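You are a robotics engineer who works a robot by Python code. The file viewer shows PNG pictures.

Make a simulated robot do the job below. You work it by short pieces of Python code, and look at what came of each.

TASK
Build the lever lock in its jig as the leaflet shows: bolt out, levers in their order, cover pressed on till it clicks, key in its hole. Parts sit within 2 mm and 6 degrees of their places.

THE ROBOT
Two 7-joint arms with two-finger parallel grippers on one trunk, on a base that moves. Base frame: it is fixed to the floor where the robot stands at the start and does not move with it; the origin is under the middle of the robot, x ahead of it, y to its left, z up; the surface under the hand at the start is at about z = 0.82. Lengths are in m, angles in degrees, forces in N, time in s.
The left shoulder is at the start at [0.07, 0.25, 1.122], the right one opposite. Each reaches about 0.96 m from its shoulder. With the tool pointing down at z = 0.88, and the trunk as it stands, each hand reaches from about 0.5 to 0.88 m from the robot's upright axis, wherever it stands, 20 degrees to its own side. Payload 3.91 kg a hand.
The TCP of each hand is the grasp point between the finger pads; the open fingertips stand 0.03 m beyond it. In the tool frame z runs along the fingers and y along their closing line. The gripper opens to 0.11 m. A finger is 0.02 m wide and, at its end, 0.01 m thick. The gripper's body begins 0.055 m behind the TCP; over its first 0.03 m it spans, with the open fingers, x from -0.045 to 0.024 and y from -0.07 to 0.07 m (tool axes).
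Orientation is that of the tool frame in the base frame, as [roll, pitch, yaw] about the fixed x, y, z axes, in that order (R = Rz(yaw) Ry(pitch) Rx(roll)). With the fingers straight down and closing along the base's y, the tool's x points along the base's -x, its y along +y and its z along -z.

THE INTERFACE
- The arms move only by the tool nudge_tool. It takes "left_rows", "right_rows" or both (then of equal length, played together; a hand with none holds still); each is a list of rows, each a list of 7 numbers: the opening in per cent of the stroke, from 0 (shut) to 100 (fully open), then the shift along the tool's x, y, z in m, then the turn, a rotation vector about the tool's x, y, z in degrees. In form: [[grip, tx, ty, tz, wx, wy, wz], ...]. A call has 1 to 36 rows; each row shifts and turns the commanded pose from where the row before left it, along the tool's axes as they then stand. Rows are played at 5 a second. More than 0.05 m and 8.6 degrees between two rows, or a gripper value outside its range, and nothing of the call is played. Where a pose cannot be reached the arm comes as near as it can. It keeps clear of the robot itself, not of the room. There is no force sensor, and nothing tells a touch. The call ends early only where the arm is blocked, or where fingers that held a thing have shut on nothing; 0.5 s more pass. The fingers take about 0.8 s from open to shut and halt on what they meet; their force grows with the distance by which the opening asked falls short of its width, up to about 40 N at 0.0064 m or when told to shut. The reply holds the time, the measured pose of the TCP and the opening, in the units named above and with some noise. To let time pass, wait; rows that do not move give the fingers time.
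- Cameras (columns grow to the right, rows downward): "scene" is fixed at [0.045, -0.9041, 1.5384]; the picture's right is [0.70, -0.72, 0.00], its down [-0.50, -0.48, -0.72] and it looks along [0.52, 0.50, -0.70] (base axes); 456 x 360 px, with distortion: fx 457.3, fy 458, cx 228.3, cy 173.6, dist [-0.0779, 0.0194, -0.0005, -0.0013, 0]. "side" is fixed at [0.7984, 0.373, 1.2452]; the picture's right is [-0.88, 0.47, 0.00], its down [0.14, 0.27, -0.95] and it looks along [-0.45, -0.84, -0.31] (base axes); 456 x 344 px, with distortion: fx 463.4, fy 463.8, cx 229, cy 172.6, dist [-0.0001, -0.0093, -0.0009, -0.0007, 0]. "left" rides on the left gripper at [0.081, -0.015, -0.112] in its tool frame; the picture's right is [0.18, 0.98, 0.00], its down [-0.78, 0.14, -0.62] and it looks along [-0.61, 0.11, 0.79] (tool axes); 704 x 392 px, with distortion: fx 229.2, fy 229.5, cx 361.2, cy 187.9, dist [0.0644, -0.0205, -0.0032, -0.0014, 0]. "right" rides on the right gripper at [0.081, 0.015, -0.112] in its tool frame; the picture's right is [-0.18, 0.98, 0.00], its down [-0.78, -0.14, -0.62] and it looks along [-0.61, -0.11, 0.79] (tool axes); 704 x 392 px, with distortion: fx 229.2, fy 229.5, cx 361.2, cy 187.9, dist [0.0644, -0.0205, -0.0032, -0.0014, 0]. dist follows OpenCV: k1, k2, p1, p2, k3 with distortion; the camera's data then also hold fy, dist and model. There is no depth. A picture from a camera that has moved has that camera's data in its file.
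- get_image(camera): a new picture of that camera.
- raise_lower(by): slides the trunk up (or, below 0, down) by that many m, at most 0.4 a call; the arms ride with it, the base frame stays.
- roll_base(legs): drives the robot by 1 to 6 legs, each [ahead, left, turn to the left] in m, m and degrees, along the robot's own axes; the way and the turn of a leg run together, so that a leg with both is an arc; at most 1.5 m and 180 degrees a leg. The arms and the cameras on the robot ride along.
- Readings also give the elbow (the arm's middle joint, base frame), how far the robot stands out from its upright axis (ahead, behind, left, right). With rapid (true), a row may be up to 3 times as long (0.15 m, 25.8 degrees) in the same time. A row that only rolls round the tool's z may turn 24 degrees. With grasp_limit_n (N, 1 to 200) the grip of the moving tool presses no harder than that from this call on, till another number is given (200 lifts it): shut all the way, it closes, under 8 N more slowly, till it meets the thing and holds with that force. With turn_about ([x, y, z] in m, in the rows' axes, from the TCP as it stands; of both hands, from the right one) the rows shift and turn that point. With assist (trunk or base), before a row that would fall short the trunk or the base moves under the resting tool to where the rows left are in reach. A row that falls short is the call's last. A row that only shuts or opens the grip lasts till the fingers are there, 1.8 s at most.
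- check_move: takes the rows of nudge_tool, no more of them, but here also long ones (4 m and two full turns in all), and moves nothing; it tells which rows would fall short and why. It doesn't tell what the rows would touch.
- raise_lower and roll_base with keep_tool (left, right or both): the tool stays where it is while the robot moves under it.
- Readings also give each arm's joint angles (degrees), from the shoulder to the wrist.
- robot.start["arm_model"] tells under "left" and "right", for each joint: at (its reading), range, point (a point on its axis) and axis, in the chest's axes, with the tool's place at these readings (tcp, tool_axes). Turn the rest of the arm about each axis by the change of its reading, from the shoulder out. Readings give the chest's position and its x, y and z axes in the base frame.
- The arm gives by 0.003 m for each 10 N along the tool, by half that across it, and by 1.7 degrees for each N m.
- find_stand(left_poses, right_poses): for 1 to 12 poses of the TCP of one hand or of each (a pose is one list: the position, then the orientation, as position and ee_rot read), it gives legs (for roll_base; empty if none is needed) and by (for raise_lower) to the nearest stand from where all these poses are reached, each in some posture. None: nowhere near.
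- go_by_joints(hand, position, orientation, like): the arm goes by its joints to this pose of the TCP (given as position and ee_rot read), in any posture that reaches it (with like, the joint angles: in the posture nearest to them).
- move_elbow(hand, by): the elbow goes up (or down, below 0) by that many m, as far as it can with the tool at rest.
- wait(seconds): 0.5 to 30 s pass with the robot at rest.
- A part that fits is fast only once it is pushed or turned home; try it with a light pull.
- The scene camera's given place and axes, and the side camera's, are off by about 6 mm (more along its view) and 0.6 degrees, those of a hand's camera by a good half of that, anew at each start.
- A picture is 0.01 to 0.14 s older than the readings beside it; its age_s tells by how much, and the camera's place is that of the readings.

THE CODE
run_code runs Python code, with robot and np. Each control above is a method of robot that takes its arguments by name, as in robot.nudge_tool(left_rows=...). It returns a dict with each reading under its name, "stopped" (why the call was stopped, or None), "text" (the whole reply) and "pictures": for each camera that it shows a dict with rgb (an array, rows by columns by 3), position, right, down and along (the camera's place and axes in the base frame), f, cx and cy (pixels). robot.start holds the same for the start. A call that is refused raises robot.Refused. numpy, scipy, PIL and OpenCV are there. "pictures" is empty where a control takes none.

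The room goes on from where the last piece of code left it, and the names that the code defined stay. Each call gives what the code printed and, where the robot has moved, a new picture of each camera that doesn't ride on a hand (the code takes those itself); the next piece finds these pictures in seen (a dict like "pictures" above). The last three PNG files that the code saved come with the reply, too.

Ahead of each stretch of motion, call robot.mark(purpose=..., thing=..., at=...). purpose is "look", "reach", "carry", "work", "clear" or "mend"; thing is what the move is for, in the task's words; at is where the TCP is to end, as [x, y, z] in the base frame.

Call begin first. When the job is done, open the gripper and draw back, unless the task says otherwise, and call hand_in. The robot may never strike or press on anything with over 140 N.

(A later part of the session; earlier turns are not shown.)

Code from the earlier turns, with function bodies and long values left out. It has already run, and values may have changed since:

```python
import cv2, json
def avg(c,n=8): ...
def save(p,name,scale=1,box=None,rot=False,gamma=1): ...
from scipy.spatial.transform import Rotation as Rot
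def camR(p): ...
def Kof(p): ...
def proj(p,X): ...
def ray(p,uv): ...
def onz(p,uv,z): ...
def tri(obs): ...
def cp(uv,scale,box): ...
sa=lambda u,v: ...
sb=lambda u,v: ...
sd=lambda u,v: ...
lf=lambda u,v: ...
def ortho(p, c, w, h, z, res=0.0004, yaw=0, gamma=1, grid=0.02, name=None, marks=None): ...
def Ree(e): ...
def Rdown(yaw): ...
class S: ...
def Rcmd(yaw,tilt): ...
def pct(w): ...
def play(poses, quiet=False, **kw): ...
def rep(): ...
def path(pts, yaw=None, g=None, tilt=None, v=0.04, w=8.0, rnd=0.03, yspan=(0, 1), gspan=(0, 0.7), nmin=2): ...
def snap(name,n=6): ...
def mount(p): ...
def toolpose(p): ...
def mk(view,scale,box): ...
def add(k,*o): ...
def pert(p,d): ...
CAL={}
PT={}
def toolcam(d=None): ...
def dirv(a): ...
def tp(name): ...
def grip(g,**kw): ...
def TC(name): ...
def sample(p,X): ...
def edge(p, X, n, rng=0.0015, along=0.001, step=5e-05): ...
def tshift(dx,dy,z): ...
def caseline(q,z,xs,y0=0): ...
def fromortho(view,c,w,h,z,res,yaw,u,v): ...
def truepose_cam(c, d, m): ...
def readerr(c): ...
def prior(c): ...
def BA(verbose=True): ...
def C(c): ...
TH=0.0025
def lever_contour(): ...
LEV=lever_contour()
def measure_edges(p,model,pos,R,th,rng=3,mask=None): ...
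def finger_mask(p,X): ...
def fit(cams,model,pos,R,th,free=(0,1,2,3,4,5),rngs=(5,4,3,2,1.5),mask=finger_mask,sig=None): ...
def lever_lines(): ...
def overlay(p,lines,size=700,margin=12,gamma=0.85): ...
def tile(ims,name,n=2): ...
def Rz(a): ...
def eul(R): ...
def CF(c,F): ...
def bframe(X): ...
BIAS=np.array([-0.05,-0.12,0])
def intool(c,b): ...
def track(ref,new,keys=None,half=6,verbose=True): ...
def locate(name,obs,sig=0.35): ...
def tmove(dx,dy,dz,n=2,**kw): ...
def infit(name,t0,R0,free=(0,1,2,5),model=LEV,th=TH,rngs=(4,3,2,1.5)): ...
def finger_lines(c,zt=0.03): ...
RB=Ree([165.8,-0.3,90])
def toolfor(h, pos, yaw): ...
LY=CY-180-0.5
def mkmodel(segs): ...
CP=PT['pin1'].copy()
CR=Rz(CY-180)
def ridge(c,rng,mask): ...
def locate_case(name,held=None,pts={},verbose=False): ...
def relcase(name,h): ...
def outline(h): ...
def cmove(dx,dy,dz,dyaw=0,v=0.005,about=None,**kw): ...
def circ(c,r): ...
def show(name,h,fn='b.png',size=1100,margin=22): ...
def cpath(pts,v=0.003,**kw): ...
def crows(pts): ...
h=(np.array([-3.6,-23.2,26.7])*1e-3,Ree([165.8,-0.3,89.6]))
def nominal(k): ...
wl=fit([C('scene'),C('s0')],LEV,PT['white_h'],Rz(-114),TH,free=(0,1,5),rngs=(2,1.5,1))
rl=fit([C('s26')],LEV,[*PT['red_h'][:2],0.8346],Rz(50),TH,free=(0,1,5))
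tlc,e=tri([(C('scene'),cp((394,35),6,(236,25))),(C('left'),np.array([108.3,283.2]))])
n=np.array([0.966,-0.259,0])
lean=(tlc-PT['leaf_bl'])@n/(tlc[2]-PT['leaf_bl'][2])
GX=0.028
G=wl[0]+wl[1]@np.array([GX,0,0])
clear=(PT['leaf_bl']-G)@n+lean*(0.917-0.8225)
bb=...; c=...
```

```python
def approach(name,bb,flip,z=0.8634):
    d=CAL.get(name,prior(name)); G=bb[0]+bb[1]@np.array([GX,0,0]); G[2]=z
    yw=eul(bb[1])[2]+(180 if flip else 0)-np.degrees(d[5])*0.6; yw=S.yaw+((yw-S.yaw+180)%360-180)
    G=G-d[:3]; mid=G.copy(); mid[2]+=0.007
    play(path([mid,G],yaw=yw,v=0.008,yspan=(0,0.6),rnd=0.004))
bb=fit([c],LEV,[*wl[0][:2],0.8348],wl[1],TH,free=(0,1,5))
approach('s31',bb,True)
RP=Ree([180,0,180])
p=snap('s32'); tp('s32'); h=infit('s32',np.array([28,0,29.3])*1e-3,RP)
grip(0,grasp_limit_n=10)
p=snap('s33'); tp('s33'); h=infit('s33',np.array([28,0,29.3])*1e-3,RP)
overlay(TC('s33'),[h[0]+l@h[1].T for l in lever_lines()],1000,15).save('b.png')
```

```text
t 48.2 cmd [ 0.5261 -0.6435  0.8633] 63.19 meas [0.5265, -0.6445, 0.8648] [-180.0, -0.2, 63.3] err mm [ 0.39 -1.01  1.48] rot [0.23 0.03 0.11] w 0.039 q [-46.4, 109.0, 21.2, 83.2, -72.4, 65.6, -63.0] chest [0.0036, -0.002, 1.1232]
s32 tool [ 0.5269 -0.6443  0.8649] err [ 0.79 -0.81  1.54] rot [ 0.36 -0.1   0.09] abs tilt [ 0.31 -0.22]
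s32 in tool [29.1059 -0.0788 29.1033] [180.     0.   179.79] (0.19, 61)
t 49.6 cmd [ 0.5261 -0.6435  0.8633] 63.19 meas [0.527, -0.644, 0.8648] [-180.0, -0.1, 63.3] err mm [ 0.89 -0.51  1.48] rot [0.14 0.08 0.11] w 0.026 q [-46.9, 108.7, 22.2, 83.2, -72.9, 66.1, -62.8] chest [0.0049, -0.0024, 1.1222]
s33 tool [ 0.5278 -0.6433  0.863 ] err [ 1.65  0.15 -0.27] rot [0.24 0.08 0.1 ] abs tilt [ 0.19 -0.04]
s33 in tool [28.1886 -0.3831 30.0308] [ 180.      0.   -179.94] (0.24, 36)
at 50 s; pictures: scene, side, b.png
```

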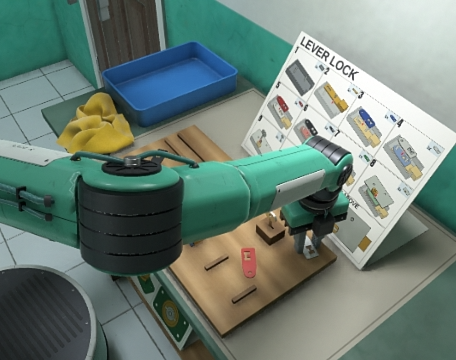

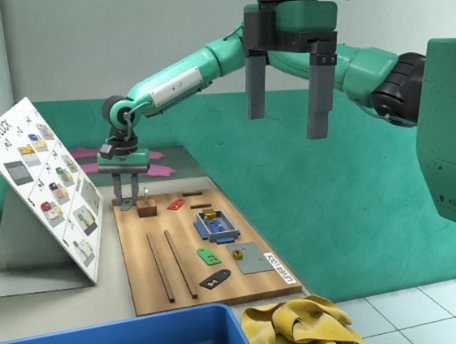

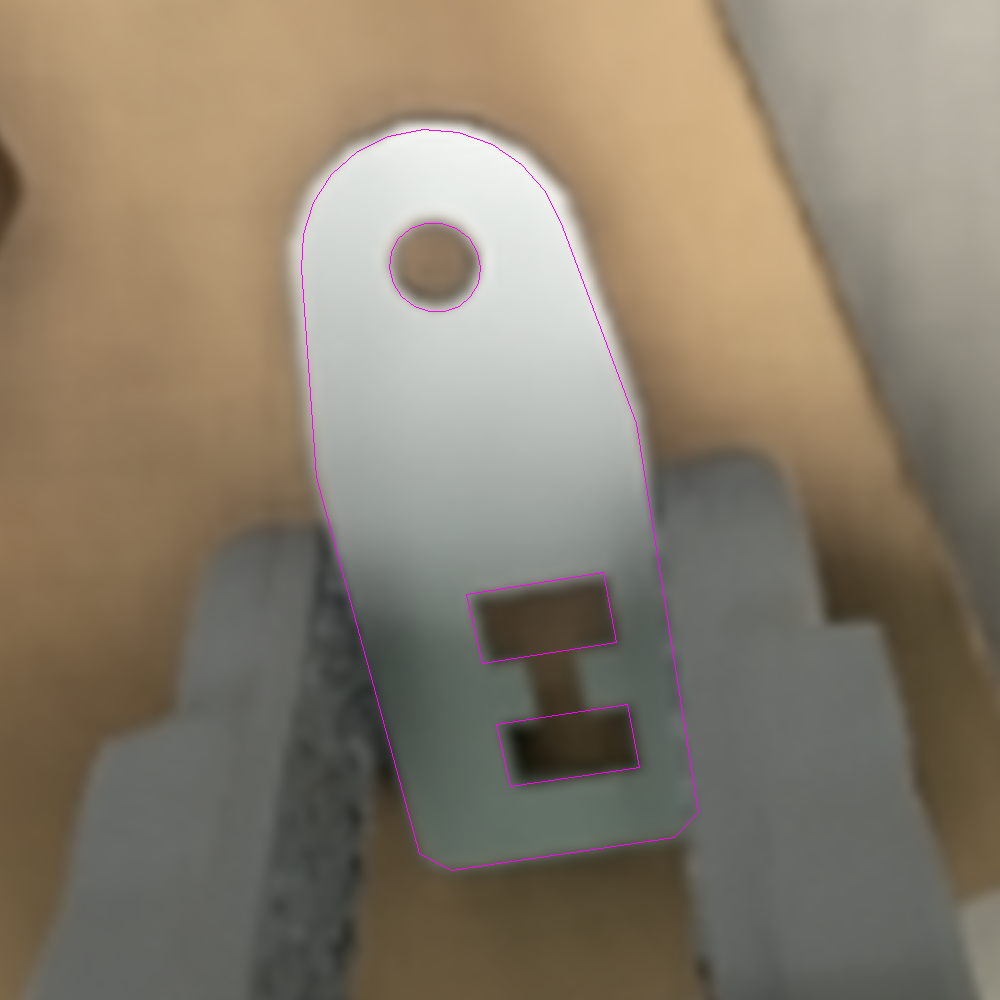

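```python
h=infit('s33',np.array([28.6,-0.2,29.6])*1e-3,RP,free=(0,1,5))
P,yw,tl=toolfor(h,PT['pin1']+[0,0,0.009],LY); P+=[0.001,0,0]; print(P,yw,tl)
robot.mark(purpose='carry',thing='white lever',at=[P[0],P[1],P[2]-0.022])
play(path([S.p+np.array([0,0,0.014])],v=0.01))
p=snap('s34'); h1=infit('s34',h[0],RP,free=(0,1,5))
if not S.last['stopped'] and np.linalg.norm(h1[0]-h[0])<0.0008:
    play(path([(S.p[0]-0.012,S.p[1],0.95),(P[0]+0.02,P[1]-0.04,0.945),(P[0],P[1],0.915),P],yaw=yw,tilt=BIAS,yspan=(0.15,0.8),rnd=0.03,v=0.04))
    p=snap('s35'); hh=infit('s35',h[0],RP); h=infit('s35',h[0],RP,free=(0,1,5)); locate_case('s35',outline(h)); relcase('s35',h); show('s35',h)
```

```text
s33 in tool [28.4302 -0.3741 29.6   ] [180.     0.   179.98] (0.2, 37)
[ 0.405  -0.4182  0.8948] 79.07765758793525 [-0. -0.  0.]
t 50.5 cmd [ 0.5261 -0.6435  0.8773] 63.19 meas [0.5254, -0.6443, 0.8771] [-180.0, -0.1, 63.2] err mm [-0.71 -0.81 -0.22] rot [0.14 0.07 0.01] w 0.026 q [-44.5, 108.3, 21.8, 83.6, -73.4, 67.9, -62.6] chest [0.0038, -0.0027, 1.1229]
s34 in tool [28.4674 -0.3678 29.6   ] [180.     0.   179.95] (0.28, 37)
t 53.2 cmd [ 0.405  -0.4182  0.8948] 79.08 meas [0.405, -0.4164, 0.8941] [-180.0, 0.2, 78.9] err mm [-0.05  1.76 -0.69] rot [-0.15  0.16 -0.18] w 0.026 q [-29.0, 100.8, 17.4, 128.4, -90.3, 74.8, -36.1] chest [0.0035, -0.0025, 1.1229]
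s35 in tool [28.5009 -0.3676 29.3912] [180.     0.   179.81] (0.17, 32)
s35 in tool [28.3922 -0.39   29.6   ] [180.     0.   179.82] (0.15, 32)
s35 dev [ 0.29  0.82 -1.53  0.    1.59 -2.05] prior [-0.1   0.87 -1.08 -0.97  1.88 -1.75] n [11, 11, 14, 4] res px 0.08
s35 part in case frame (mm from pin, z from rim) [-0.98  1.19 11.63] [ 0.04 -0.04 -0.46]
at 53 s; pictures: scene, side, b.png
```

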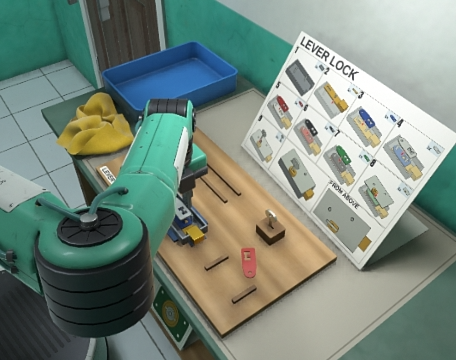

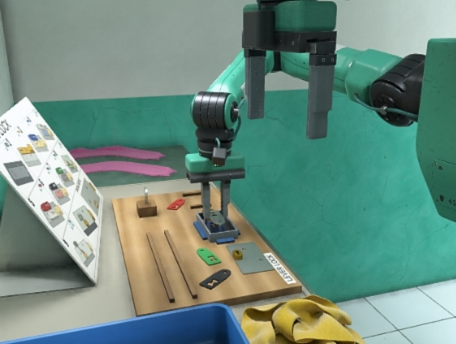

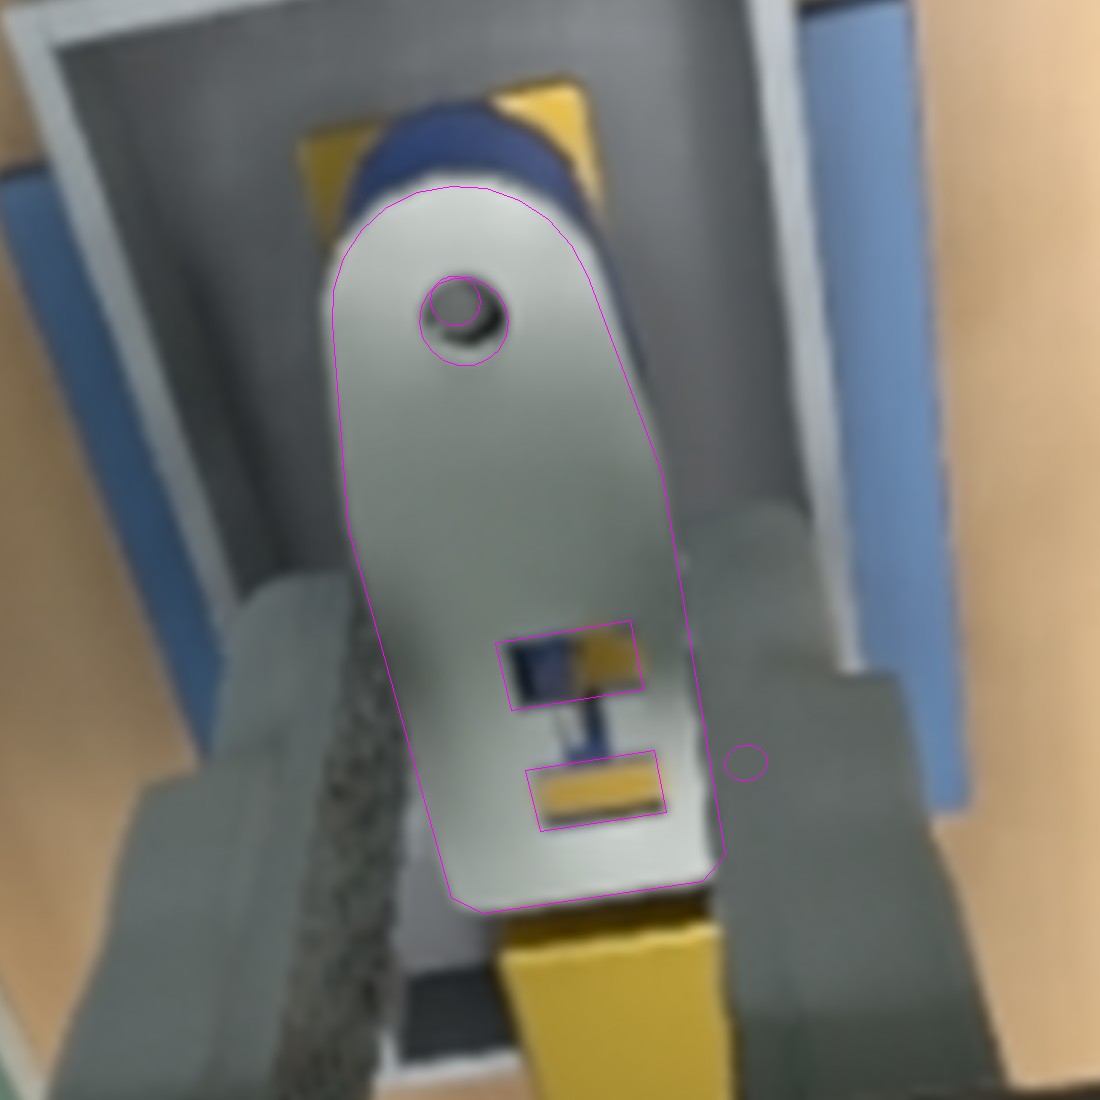

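```python
h=(np.array([28.6,-0.3,29.4])*1e-3,Ree([180,0,179.95]))
d,e=relcase('s35',h)
cmove(-d[0]-0.1,-d[1],7.8-d[2],dyaw=-0.6-e[2],about=h[0])
p=snap('s36'); locate_case('s36',outline(h)); d,e=relcase('s36',h); show('s36',h)
```

```text
s35 part in case frame (mm from pin, z from rim) [-1.19  1.28 11.83] [ 0.04 -0.04 -0.59]
t 53.9 cmd [ 0.4036 -0.419   0.8908] 79.07 meas [0.4042, -0.4185, 0.8901] [-180.0, 0.1, 78.9] err mm [ 0.61  0.5  -0.66] rot [-0.05  0.14 -0.17] w 0.026 q [-29.1, 100.3, 16.9, 128.4, -90.9, 74.7, -36.4] chest [0.0034, -0.0025, 1.1229]
s36 dev [ 0.59  0.1  -1.74  1.29  2.19 -2.35] prior [ 0.28  0.15 -1.1   0.3   2.47 -2.22] n [11, 11, 14, 4] res px 0.07
s36 part in case frame (mm from pin, z from rim) [0.52 0.4  7.63] [-0.01  0.02 -0.62]
at 54 s; pictures: scene, side, b.png
```

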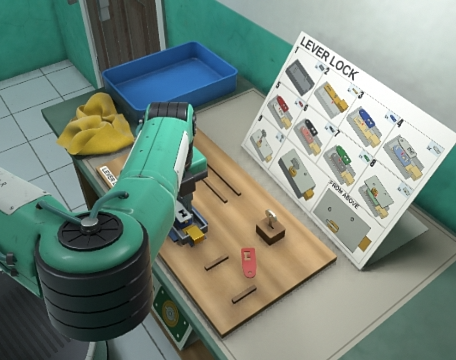

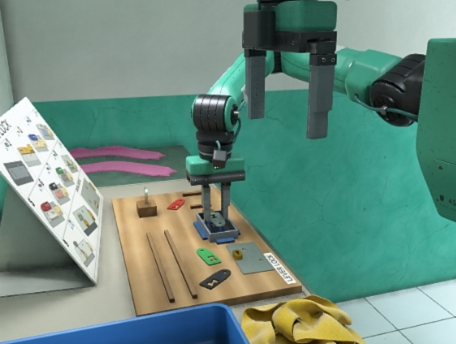

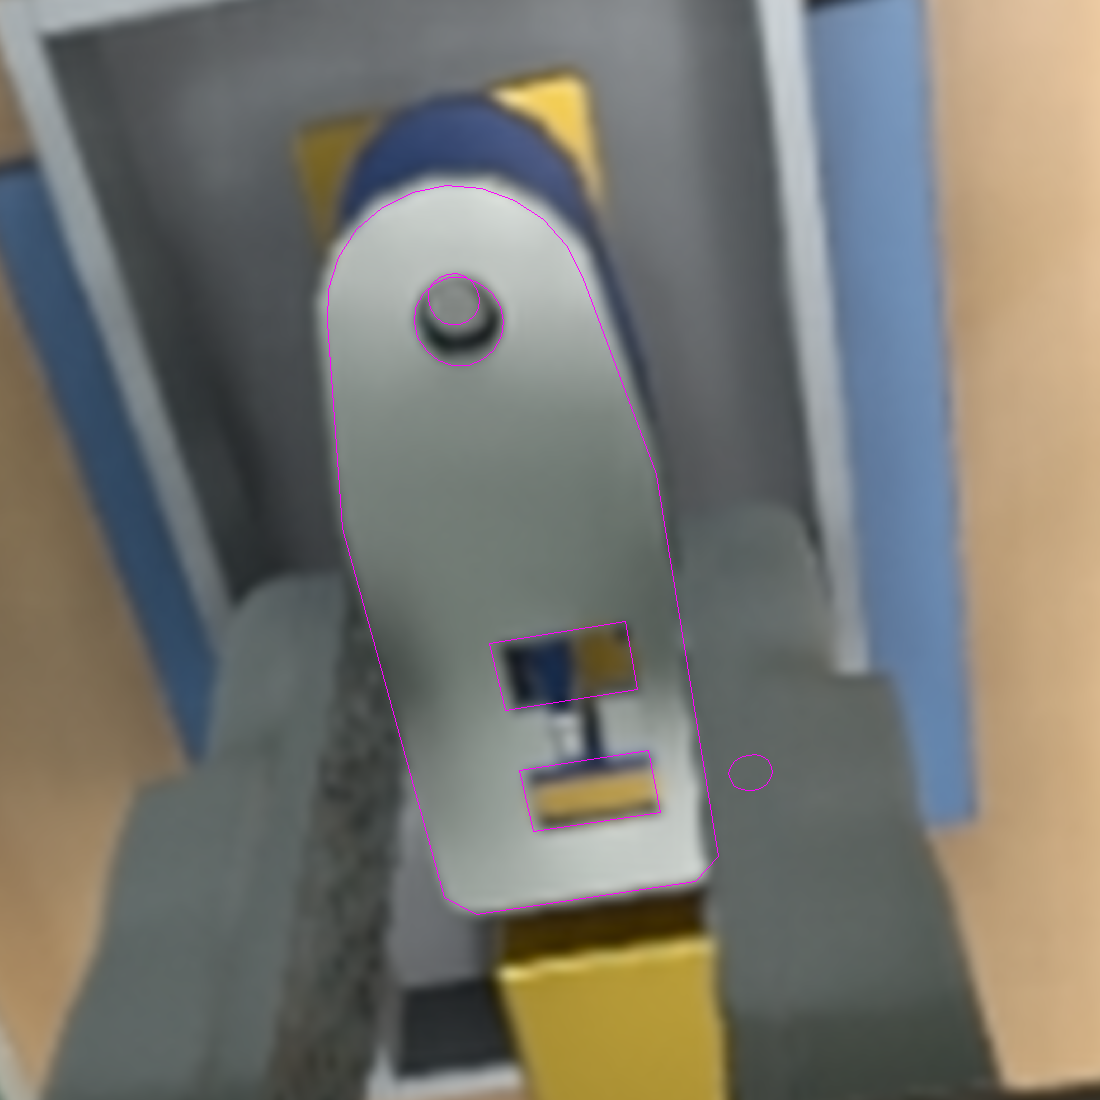

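```python
def thread(d,ztop,k=0.85):
    x,y=-k*d[0],-k*d[1]; dz=ztop-d[2]
    zs=[-0.3,-1.5,-3.2]+list(np.linspace(-3.2,dz,int(np.ceil((-dz-3.2)/2.5))+1)[1:])
    crows([(x,y,z) for z in zs])
thread(d,-2)
p=snap('s37'); hh=infit('s37',h[0],RP,free=(0,1,5),rngs=(2,1.5)); locate_case('s37',outline(h)); d,e=relcase('s37',h); show('s37',h)
```

```text
t 55.4 cmd [ 0.4033 -0.4185  0.8811] 79.07 meas [0.4025, -0.4193, 0.8812] [-180.0, 0.1, 79.0] err mm [-0.83 -0.8   0.08] rot [-0.05  0.14 -0.07] w 0.026 q [-30.4, 100.7, 16.5, 128.2, -91.8, 73.1, -36.1] chest [0.0034, -0.0023, 1.1229]
s37 in tool [28.5952 -0.4113 29.4   ] [180.     0.   179.89] (0.2, 37)
s37 dev [ 0.72 -0.49 -0.74 -0.08  1.14 -1.93] prior [ 0.17  0.11 -0.11 -0.01  1.22 -1.88] n [11, 13, 14, 0] res px 0.0
s37 part in case frame (mm from pin, z from rim) [ 0.67  0.32 -1.04] [ 0.06 -0.04 -0.59]
at 55 s; pictures: scene, side, b.png
```

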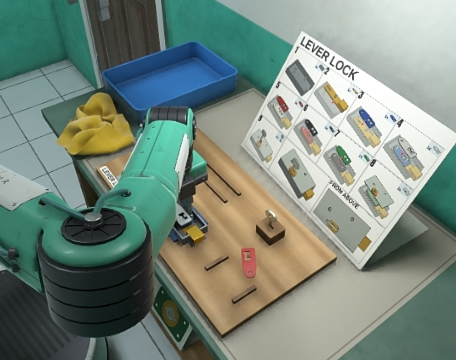

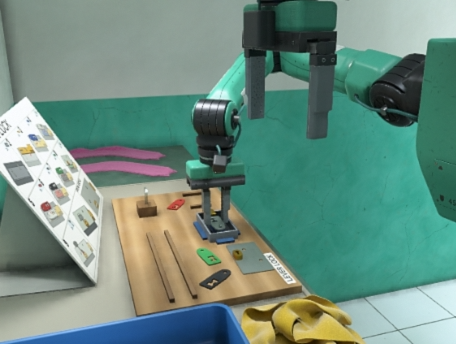

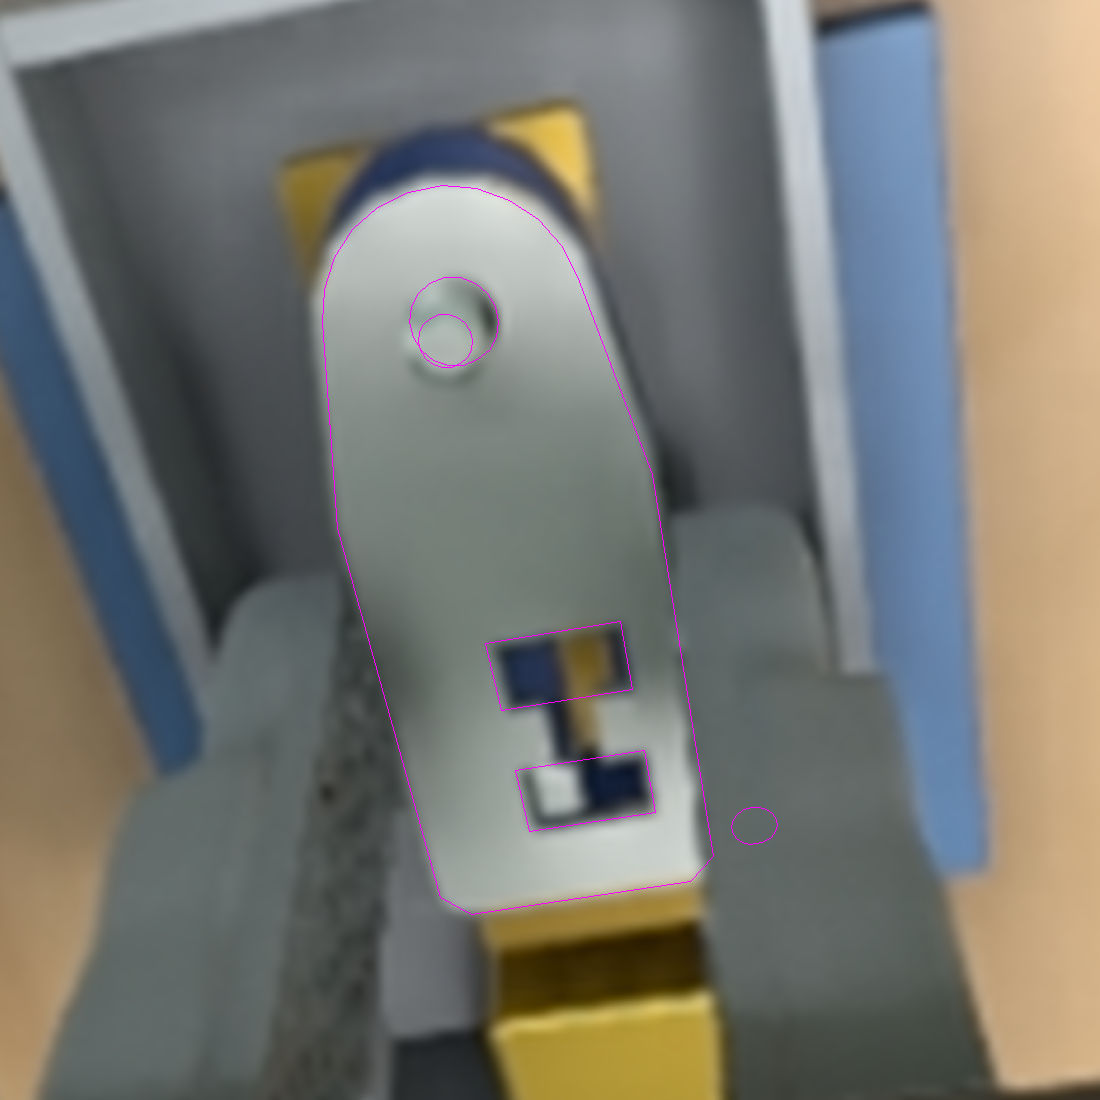

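```python
def finish(d,k,thing,name):
    cmove(-0.3*d[0],-0.5*d[1],(-14+k*2.5+0.3)-d[2],v=0.004)
    robot.mark(purpose='clear',thing=thing,at=[S.p[0],S.p[1],0.908])
    play([(S.p,S.yaw,S.tilt,pct(0.0297))]*2,quiet=True); print('w',S.last['right_width'])
    play(path([(S.p[0],S.p[1],0.908)],v=0.016))
    p=snap(name); locate_case(name)
    c=C(name); bb=fit([c],LEV,CP+[0,0,-0.014+k*TH],CR,TH,free=(0,1,5),rngs=(2,1.5,1)); print(CR.T@(bb[0]-CP)*1e3,eul(CR.T@bb[1]),bb[2])
    overlay(c,nominal(k),1100,25).save('b.png')
finish(d,2,'white lever','s38')
```

```text
t 56.2 cmd [ 0.4032 -0.4183  0.8735] 79.07 meas [0.4031, -0.4194, 0.8747] [-179.9, 0.0, 78.9] err mm [-0.11 -1.12  1.24] rot [ 0.07  0.22 -0.17] w 0.026 q [-31.5, 101.0, 16.2, 128.1, -92.4, 71.8, -35.9] chest [0.0034, -0.0025, 1.1229]
w 0.0296
t 57.8 cmd [ 0.4032 -0.4183  0.908 ] 79.07 meas [0.403, -0.418, 0.9087] [-179.9, 0.0, 78.9] err mm [-0.21  0.28  0.7 ] rot [ 0.07  0.22 -0.17] w 0.0296 q [-25.4, 99.3, 16.9, 128.7, -89.1, 77.8, -36.9] chest [0.0033, -0.0023, 1.123]
s38 dev [ 0.15 -0.61 -0.75  2.48  2.56 -1.27] prior [ 0.11  0.28  0.18  1.69  2.83 -1.08] n [13, 13, 14, 4] res px 0.09
[ 0.9932  0.2809 -9.    ] [ 0.    0.   -0.81] (0.1, 50)
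at 58 s; pictures: scene, side, b.png
```

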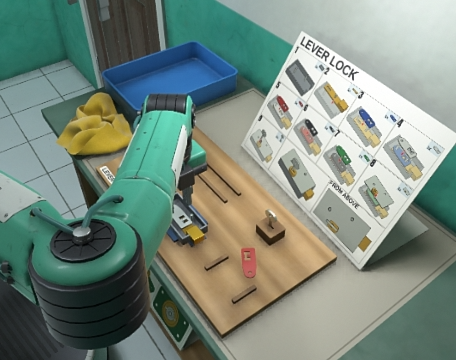

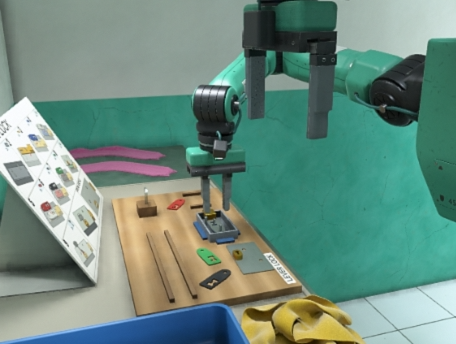

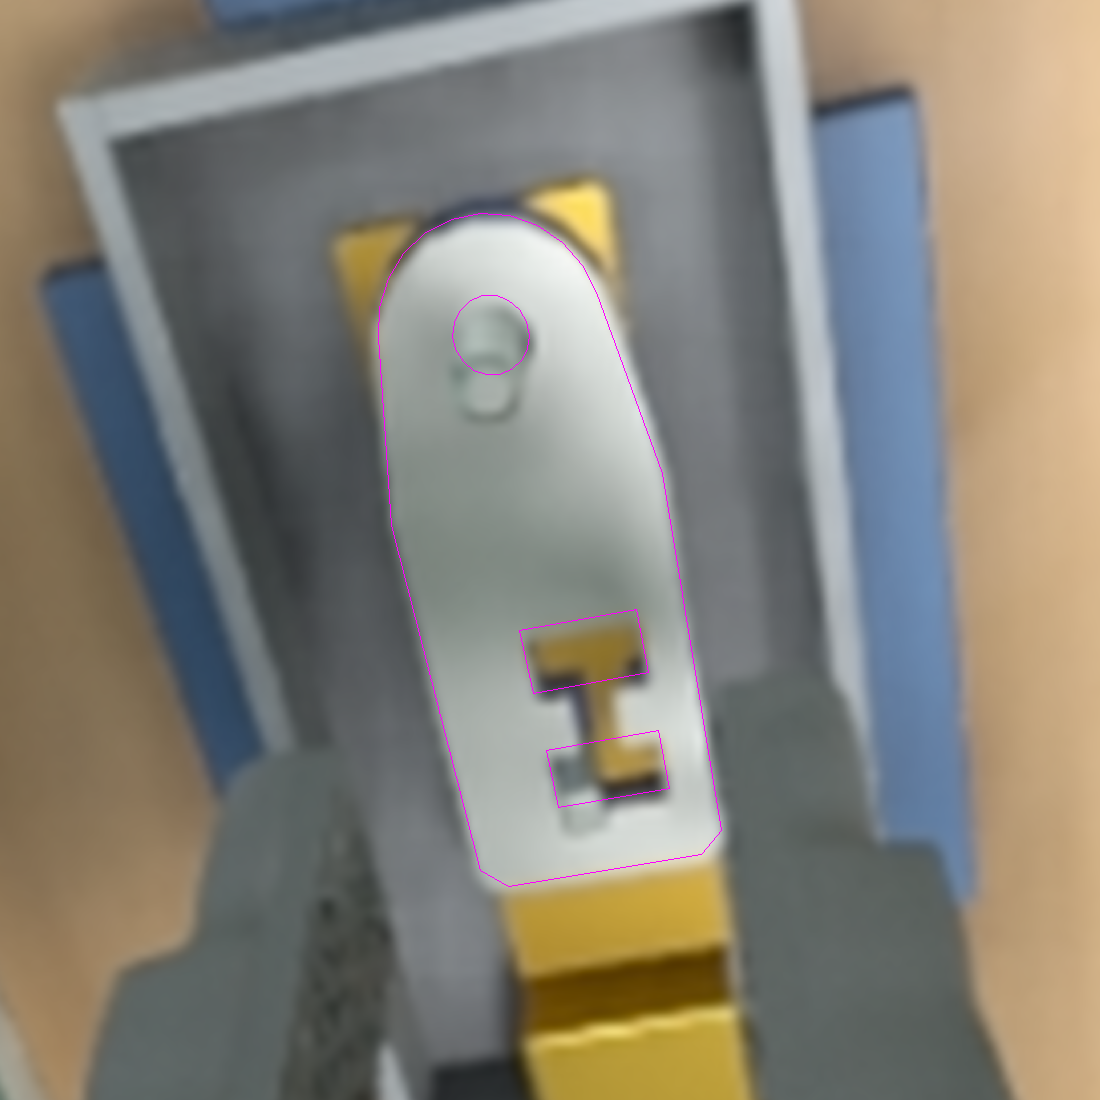

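```python
CASEC=mkmodel([((-20,-27.5),(80,-27.5),26),((80,27.5),(-20,27.5),26),((-24.6,23),(-24.6,-23),14),((84.1,15),(84.1,24),4),((84.1,-24),(84.1,-15),4)])
def reach_lever(l,thing,yaw,name,via=[]):
    G=l[0]+l[1]@np.array([GX,0,0]); G[2]=0.8638
    robot.mark(purpose='reach',thing=thing,at=[float(x) for x in G])
    play(path(via+[(G[0],G[1],0.908),(G[0],G[1],0.88)],yaw=yaw,tilt=BIAS,g=pct(0.038),yspan=(0,0.92),rnd=0.03))
    p=snap(name); tp(name); c=C(name)
    for fr in [(0,1,2,5),(0,1,5)]:
        bb=fit([c],LEV,[*l[0][:2],0.8348],l[1],TH,free=fr); t=intool(c,bb); print(bb[0],eul(bb[1]),bb[2],t[0]*1e3,eul(t[1]))
    save(p,'a.png',2); overlay(c,[bb[0]+x@bb[1].T for x in lever_lines()],900,25).save('b.png')
    return bb
bb=reach_lever(rl,'red lever',46,'s39')
```

```text
t 59.6 cmd [ 0.4263 -0.5847  0.88  ] 46.0 meas [0.427, -0.584, 0.8804] [179.9, 0.0, 46.0] err mm [0.74 0.68 0.4 ] rot [-0.02  0.05 -0.  ] w 0.0366 q [-20.9, 77.4, 23.3, 107.5, -100.8, 95.1, -33.8] chest [0.0024, -0.0017, 1.1232]
s39 tool [ 0.4276 -0.5851  0.8794] err [ 1.3  -0.37 -0.64] rot [0.11 0.05 0.09] abs tilt [ 0.06 -0.07]
[ 0.4061 -0.6042  0.8354] [ 0.    0.   45.71] (0.1, 61) [-28.4288  -1.2973  44.4722] [-179.96   -0.03    0.33]
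[ 0.4059 -0.6043  0.8348] [ 0.    0.   45.75] (0.11, 61) [-28.7154  -1.3425  45.1157] [-179.96   -0.03    0.29]
at 60 s; pictures: scene, side, a.png, b.png
```

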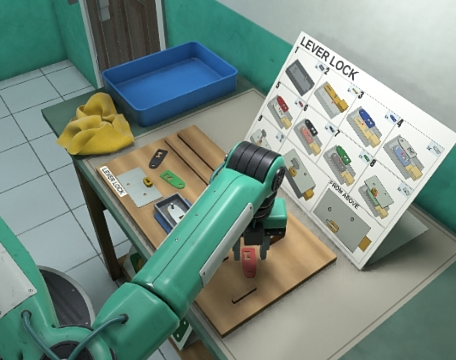

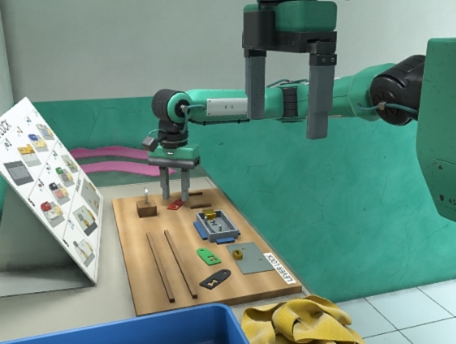

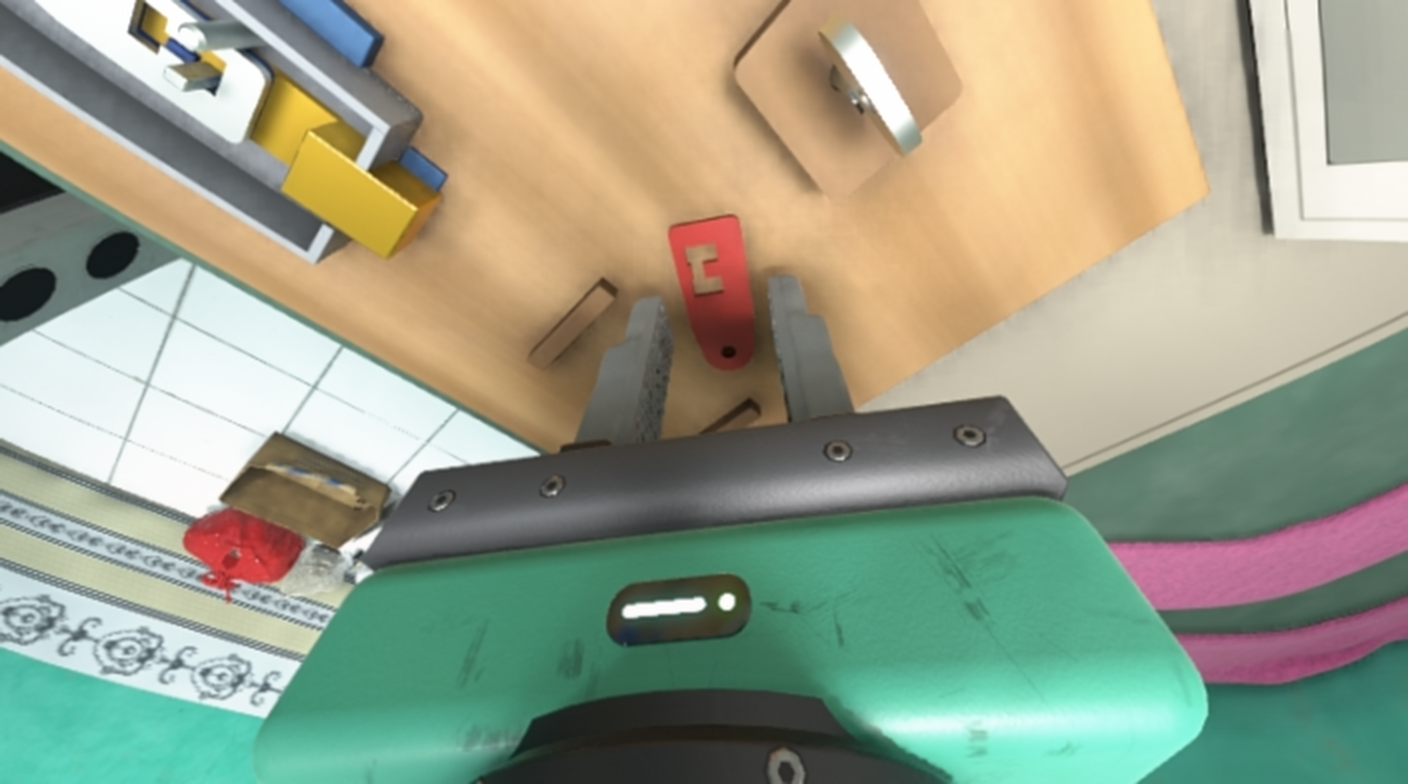

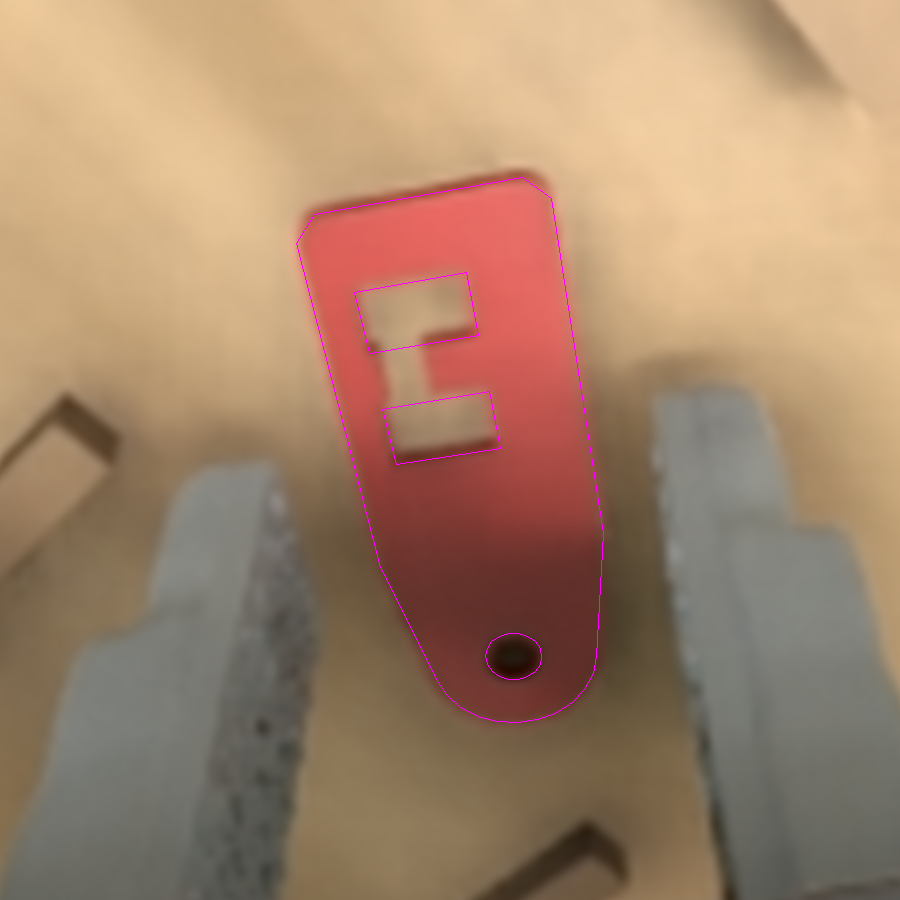

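```python
approach('s39',bb,False,z=0.8636)
RW=Ree([180,0,0])
p=snap('s40'); tp('s40'); h=infit('s40',np.array([-28,0,29.3])*1e-3,RW)
grip(0,grasp_limit_n=10)
p=snap('s41'); tp('s41'); hh=infit('s41',np.array([-28,0,29.3])*1e-3,RW); h=infit('s41',np.array([-28,0,29.3])*1e-3,RW,free=(0,1,5))
overlay(TC('s41'),[h[0]+l@h[1].T for l in lever_lines()],900,15).save('b.png')
P,yw,tl=toolfor(h,PT['pin1']+[0,0,0.009],LY); print(P,yw)
def chk(P,yw,tl=BIAS):
    ps=path([(S.p[0],S.p[1],0.91),(P[0],P[1],0.91),P],yaw=yw,tilt=tl); rows=[];p_,R=S.p,S.R
    for (q,yaw,tilt,g) in ps[::-1][::3][::-1]:
        Q=Rcmd(yaw,tilt); rows.append([float(g)]+list(R.T@(q-p_))+list(np.degrees(Rot.from_matrix(R.T@Q).as_rotvec()))); p_,R=q,Q
    print(robot.check_move(right_rows=rows)['text'])
chk(P,yw)
```

```text
t 60.4 cmd [ 0.4249 -0.5844  0.8637] 45.73 meas [0.4264, -0.5842, 0.8659] [-180.0, 0.0, 45.6] err mm [1.46 0.16 2.23] rot [ 0.05  0.12 -0.13] w 0.0366 q [-21.2, 77.0, 21.7, 107.3, -101.7, 93.3, -33.4] chest [0.0024, -0.0016, 1.1232]
s40 tool [ 0.4276 -0.5855  0.8645] err [ 2.68 -1.13  0.86] rot [ 0.16 -0.04 -0.12] abs tilt [ 0.11 -0.16]
s40 in tool [-28.1152  -0.0958  28.9903] [180.     0.    -0.02] (0.18, 61)
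t 61.7 cmd [ 0.4249 -0.5844  0.8637] 45.73 meas [0.4267, -0.5845, 0.8658] [-179.9, 0.1, 45.5] err mm [ 1.76 -0.14  2.13] rot [ 0.05  0.26 -0.23] w 0.0256 q [-21.1, 77.3, 21.3, 107.2, -101.5, 93.2, -33.3] chest [0.0022, -0.0016, 1.1231]
s41 tool [ 0.4279 -0.5852  0.8642] err [ 2.99 -0.87  0.51] rot [ 0.12  0.15 -0.14] abs tilt [0.07 0.03]
s41 in tool [-27.9101  -0.2216  29.0015] [180.     0.     0.16] (0.1, 43)
s41 in tool [-28.0651  -0.2371  29.3   ] [180.     0.     0.14] (0.11, 43)
[ 0.4036 -0.4177  0.8945] -100.76493491351846
every row is in reach
at 62 s; pictures: scene, side, b.png
```

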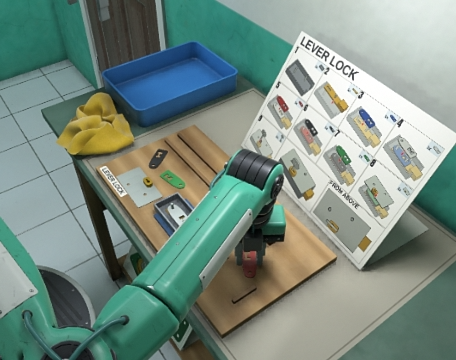

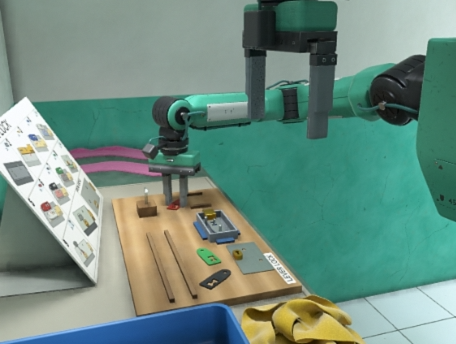

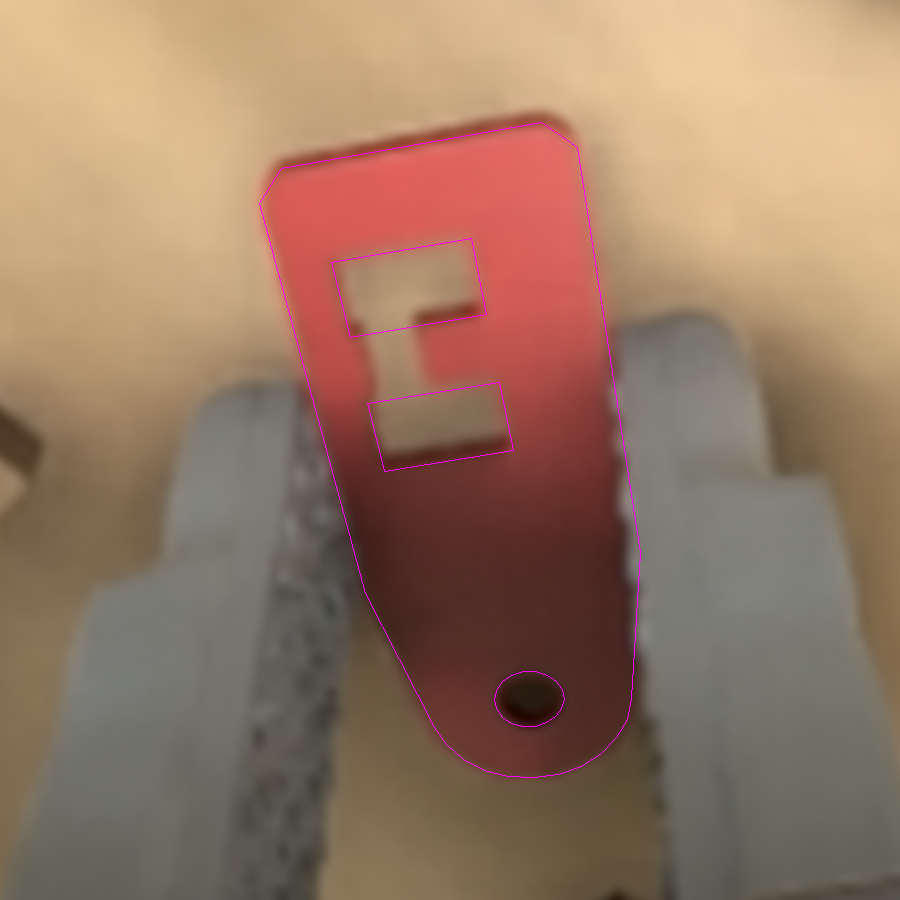

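```python
h=(np.array([-28.0,-0.23,29.2])*1e-3,Ree([180,0,0.12]))
robot.mark(purpose='carry',thing='red lever',at=[P[0],P[1],P[2]-0.0195])
play(path([(S.p[0],S.p[1],0.908),(P[0],P[1],0.908),P],yaw=yw,tilt=BIAS,yspan=(0.07,0.98),rnd=0.02,w=8.5))
p=snap('s42'); hh=infit('s42',h[0],RW); hh=infit('s42',h[0],RW,free=(0,1,5)); locate_case('s42',outline(h),verbose=True); d,e=relcase('s42',h); show('s42',h,margin=45)
save(p,'a.png',2)
```

```text
t 67.3 cmd [ 0.4036 -0.4177  0.8945] -100.76 meas [0.4038, -0.4178, 0.8945] [-179.8, -0.1, -100.8] err mm [ 0.21 -0.1   0.01] rot [-0.09 -0.06 -0.03] w 0.0256 q [-24.0, 102.9, 11.2, 128.8, -89.3, 72.2, 143.3] chest [0.0036, -0.0022, 1.122]
s42 in tool [-27.4592  -0.0651  28.2771] [180.     0.    -0.05] (0.23, 43)
s42 in tool [-28.0391  -0.1862  29.2   ] [180.   0.   0.] (0.2, 42)
s42 dev [-0.68 -1.32  0.12 -1.7   0.96  1.51] prior [-0.14 -0.21 -0.02 -1.53  0.91  1.33] n [12, 12, 8, 8] res px 0.06
[  nan   nan   nan   nan   nan   nan   nan   nan   nan   nan   nan   nan   nan   nan -0.1  -0.05 -0.1  -0.   -0.05  0.05 -0.05 -0.   -0.   -0.    0.05  0.1
 -0.05 -0.05 -0.05 -0.   -0.   -0.   -0.05 -0.   -0.   -0.   -0.   -0.05   nan   nan   nan   nan   nan   nan   nan   nan   nan   nan   nan   nan   nan   nan
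  0.1   0.1  -0.1  -0.   -0.25 -0.     nan  0.15  0.1    nan   nan   nan   nan   nan  0.05 -0.   -0.05 -0.05 -0.   -0.   -0.   -0.  ]
s42 part in case frame (mm from pin, z from rim) [ 1.55 -0.43 13.34] [ 0.09 -0.13 -0.4 ]
at 67 s; pictures: scene, side, b.png, a.png
```

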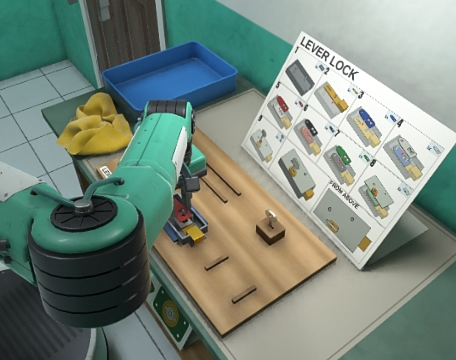

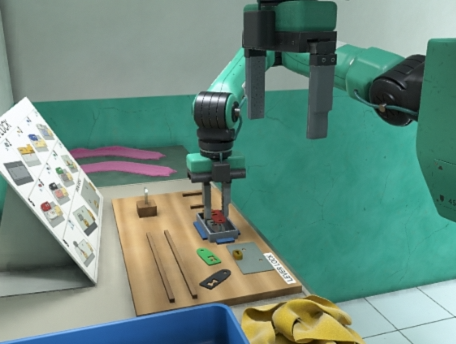

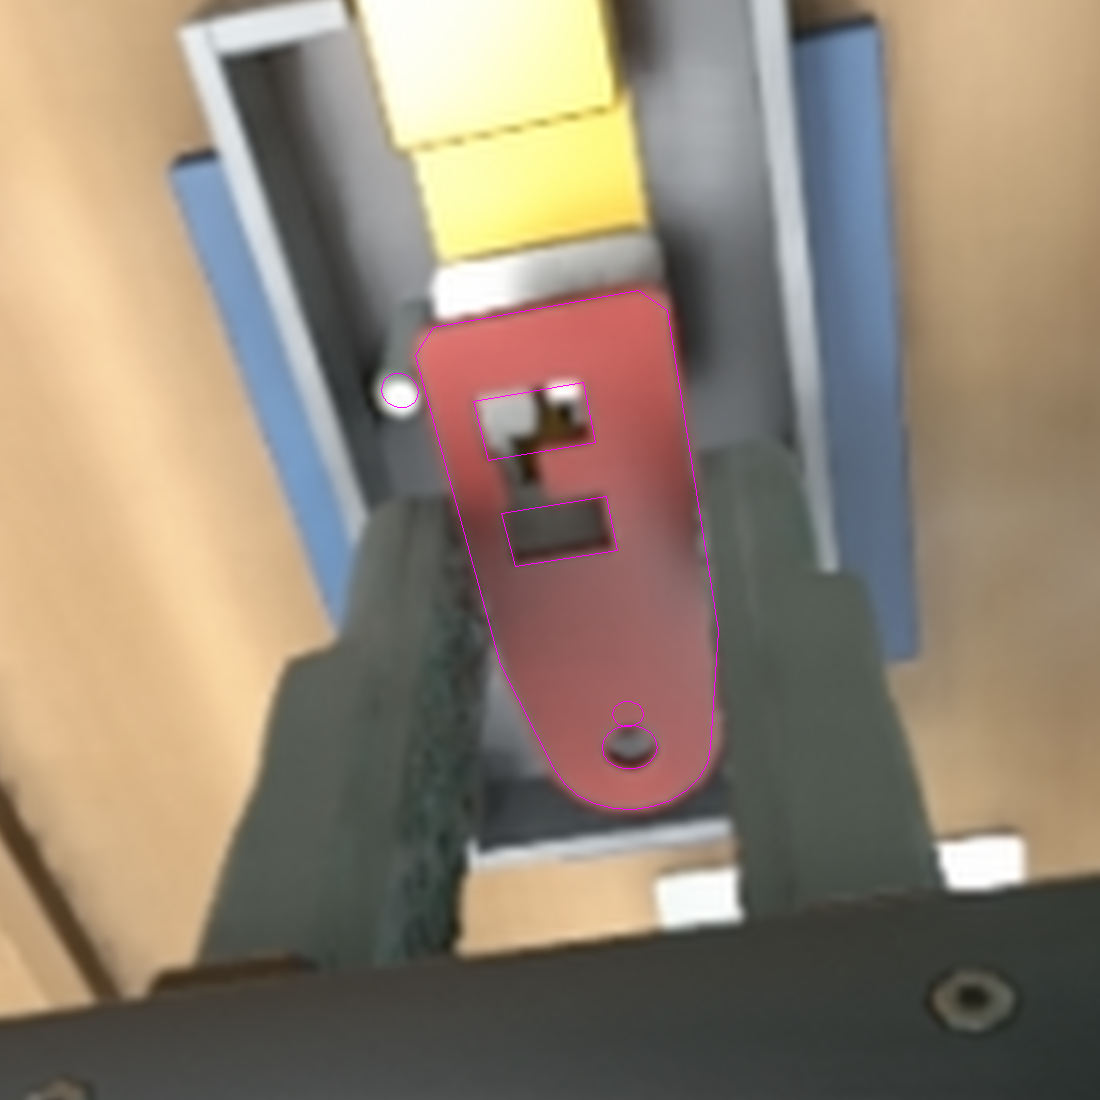

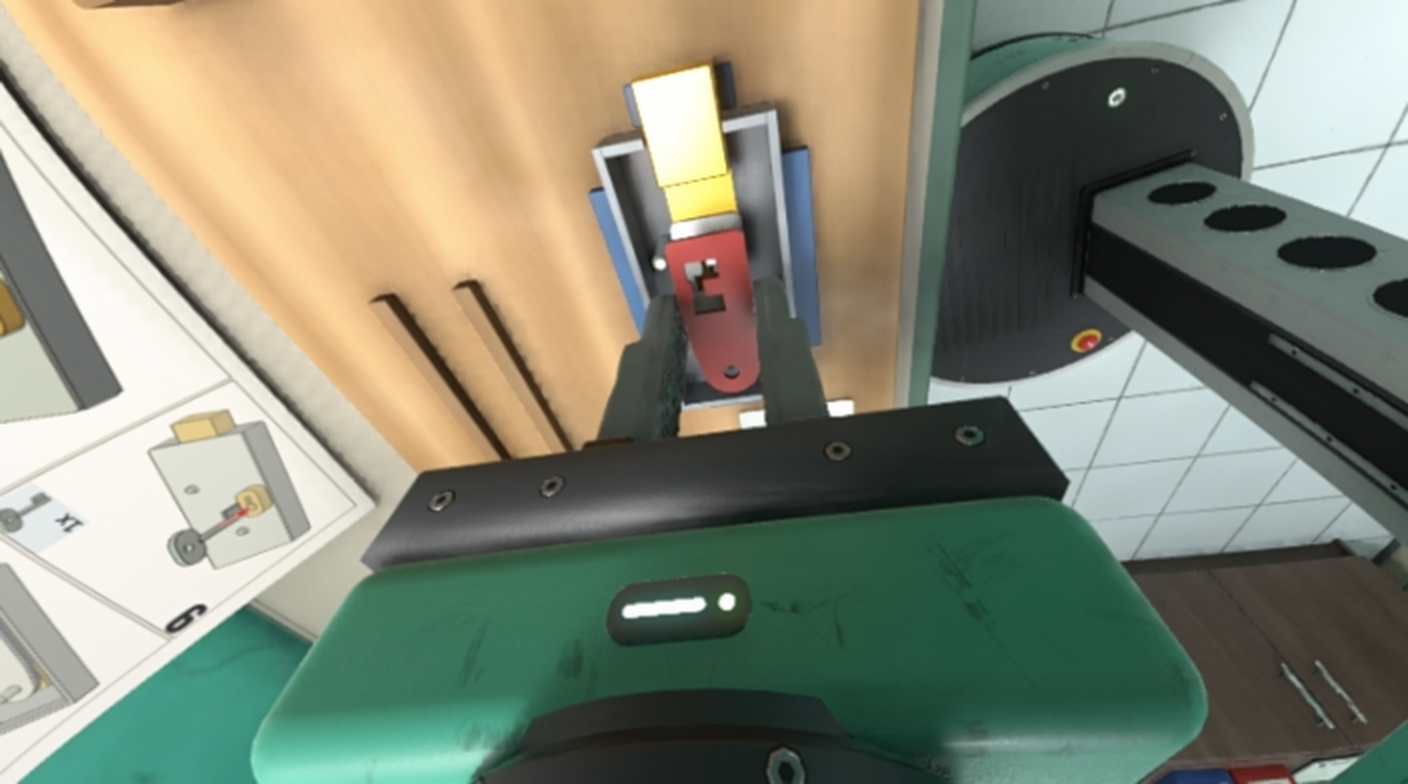

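```python
def blob(name,k,r=5):
    c=C(name); u=proj(c,PT[k]); g=np.arange(-r,r+.01,0.25); U=(u+np.stack(np.meshgrid(g,g),-1)).astype(np.float32)
    I=cv2.remap(c['rgb'].astype(np.float32),U[...,0],U[...,1],cv2.INTER_CUBIC).min(2)
    from scipy.ndimage import label
    n=len(g)//2; top=I[n-6:n+7,n-6:n+7].max(); m=I>(top+np.median(I[0]))/2+10; L,_=label(m); m=L==L[n,n]
    o=U[m].mean(0); print(k,'blob off',np.round(o-u,2),'area px',m.sum()/16); return o
locate_case('s42',outline(h),{'pin2':blob('s42','pin2')}); d,e=relcase('s42',h)
cmove(-d[0],-d[1],7.8-d[2],dyaw=-0.6-e[2],about=h[0])
p=snap('s43'); locate_case('s43',outline(h)); locate_case('s43',outline(h),{'pin2':blob('s43','pin2')}); d,e=relcase('s43',h); show('s43',h,margin=14)
```

```text
pin2 blob off [-0.08  0.92] area px 20.125
s42 dev [-0.67 -1.31  0.05 -1.48  0.95  1.32] prior [-0.14 -0.21 -0.02 -1.53  0.91  1.33] n [12, 12, 8, 8] res px 0.07
s42 part in case frame (mm from pin, z from rim) [ 1.54 -0.42 13.28] [ 0.09 -0.12 -0.41]
t 67.9 cmd [ 0.4042 -0.4162  0.889 ] -100.95 meas [0.405, -0.4175, 0.8897] [-179.9, 0.0, -101.1] err mm [ 0.8  -1.26  0.69] rot [ 0.03  0.02 -0.15] w 0.0256 q [-26.0, 104.0, 11.8, 128.3, -89.4, 70.6, 144.1] chest [0.0038, -0.0021, 1.122]
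s43 dev [ 0.97 -1.71 -0.06 -1.06  2.06 -2.56] prior [ 0.23 -1.01  0.26 -0.89  1.97 -2.22] n [16, 11, 8, 8] res px 0.07
pin2 blob off [0.02 0.91] area px 22.8125
s43 dev [ 0.96 -1.73 -0.11 -0.86  2.05 -2.57] prior [ 0.23 -1.01  0.26 -0.89  1.97 -2.22] n [16, 11, 8, 8] res px 0.07
s43 part in case frame (mm from pin, z from rim) [0.1  1.76 7.66] [ 0.02 -0.1  -0.82]
at 68 s; pictures: scene, side, b.png
```

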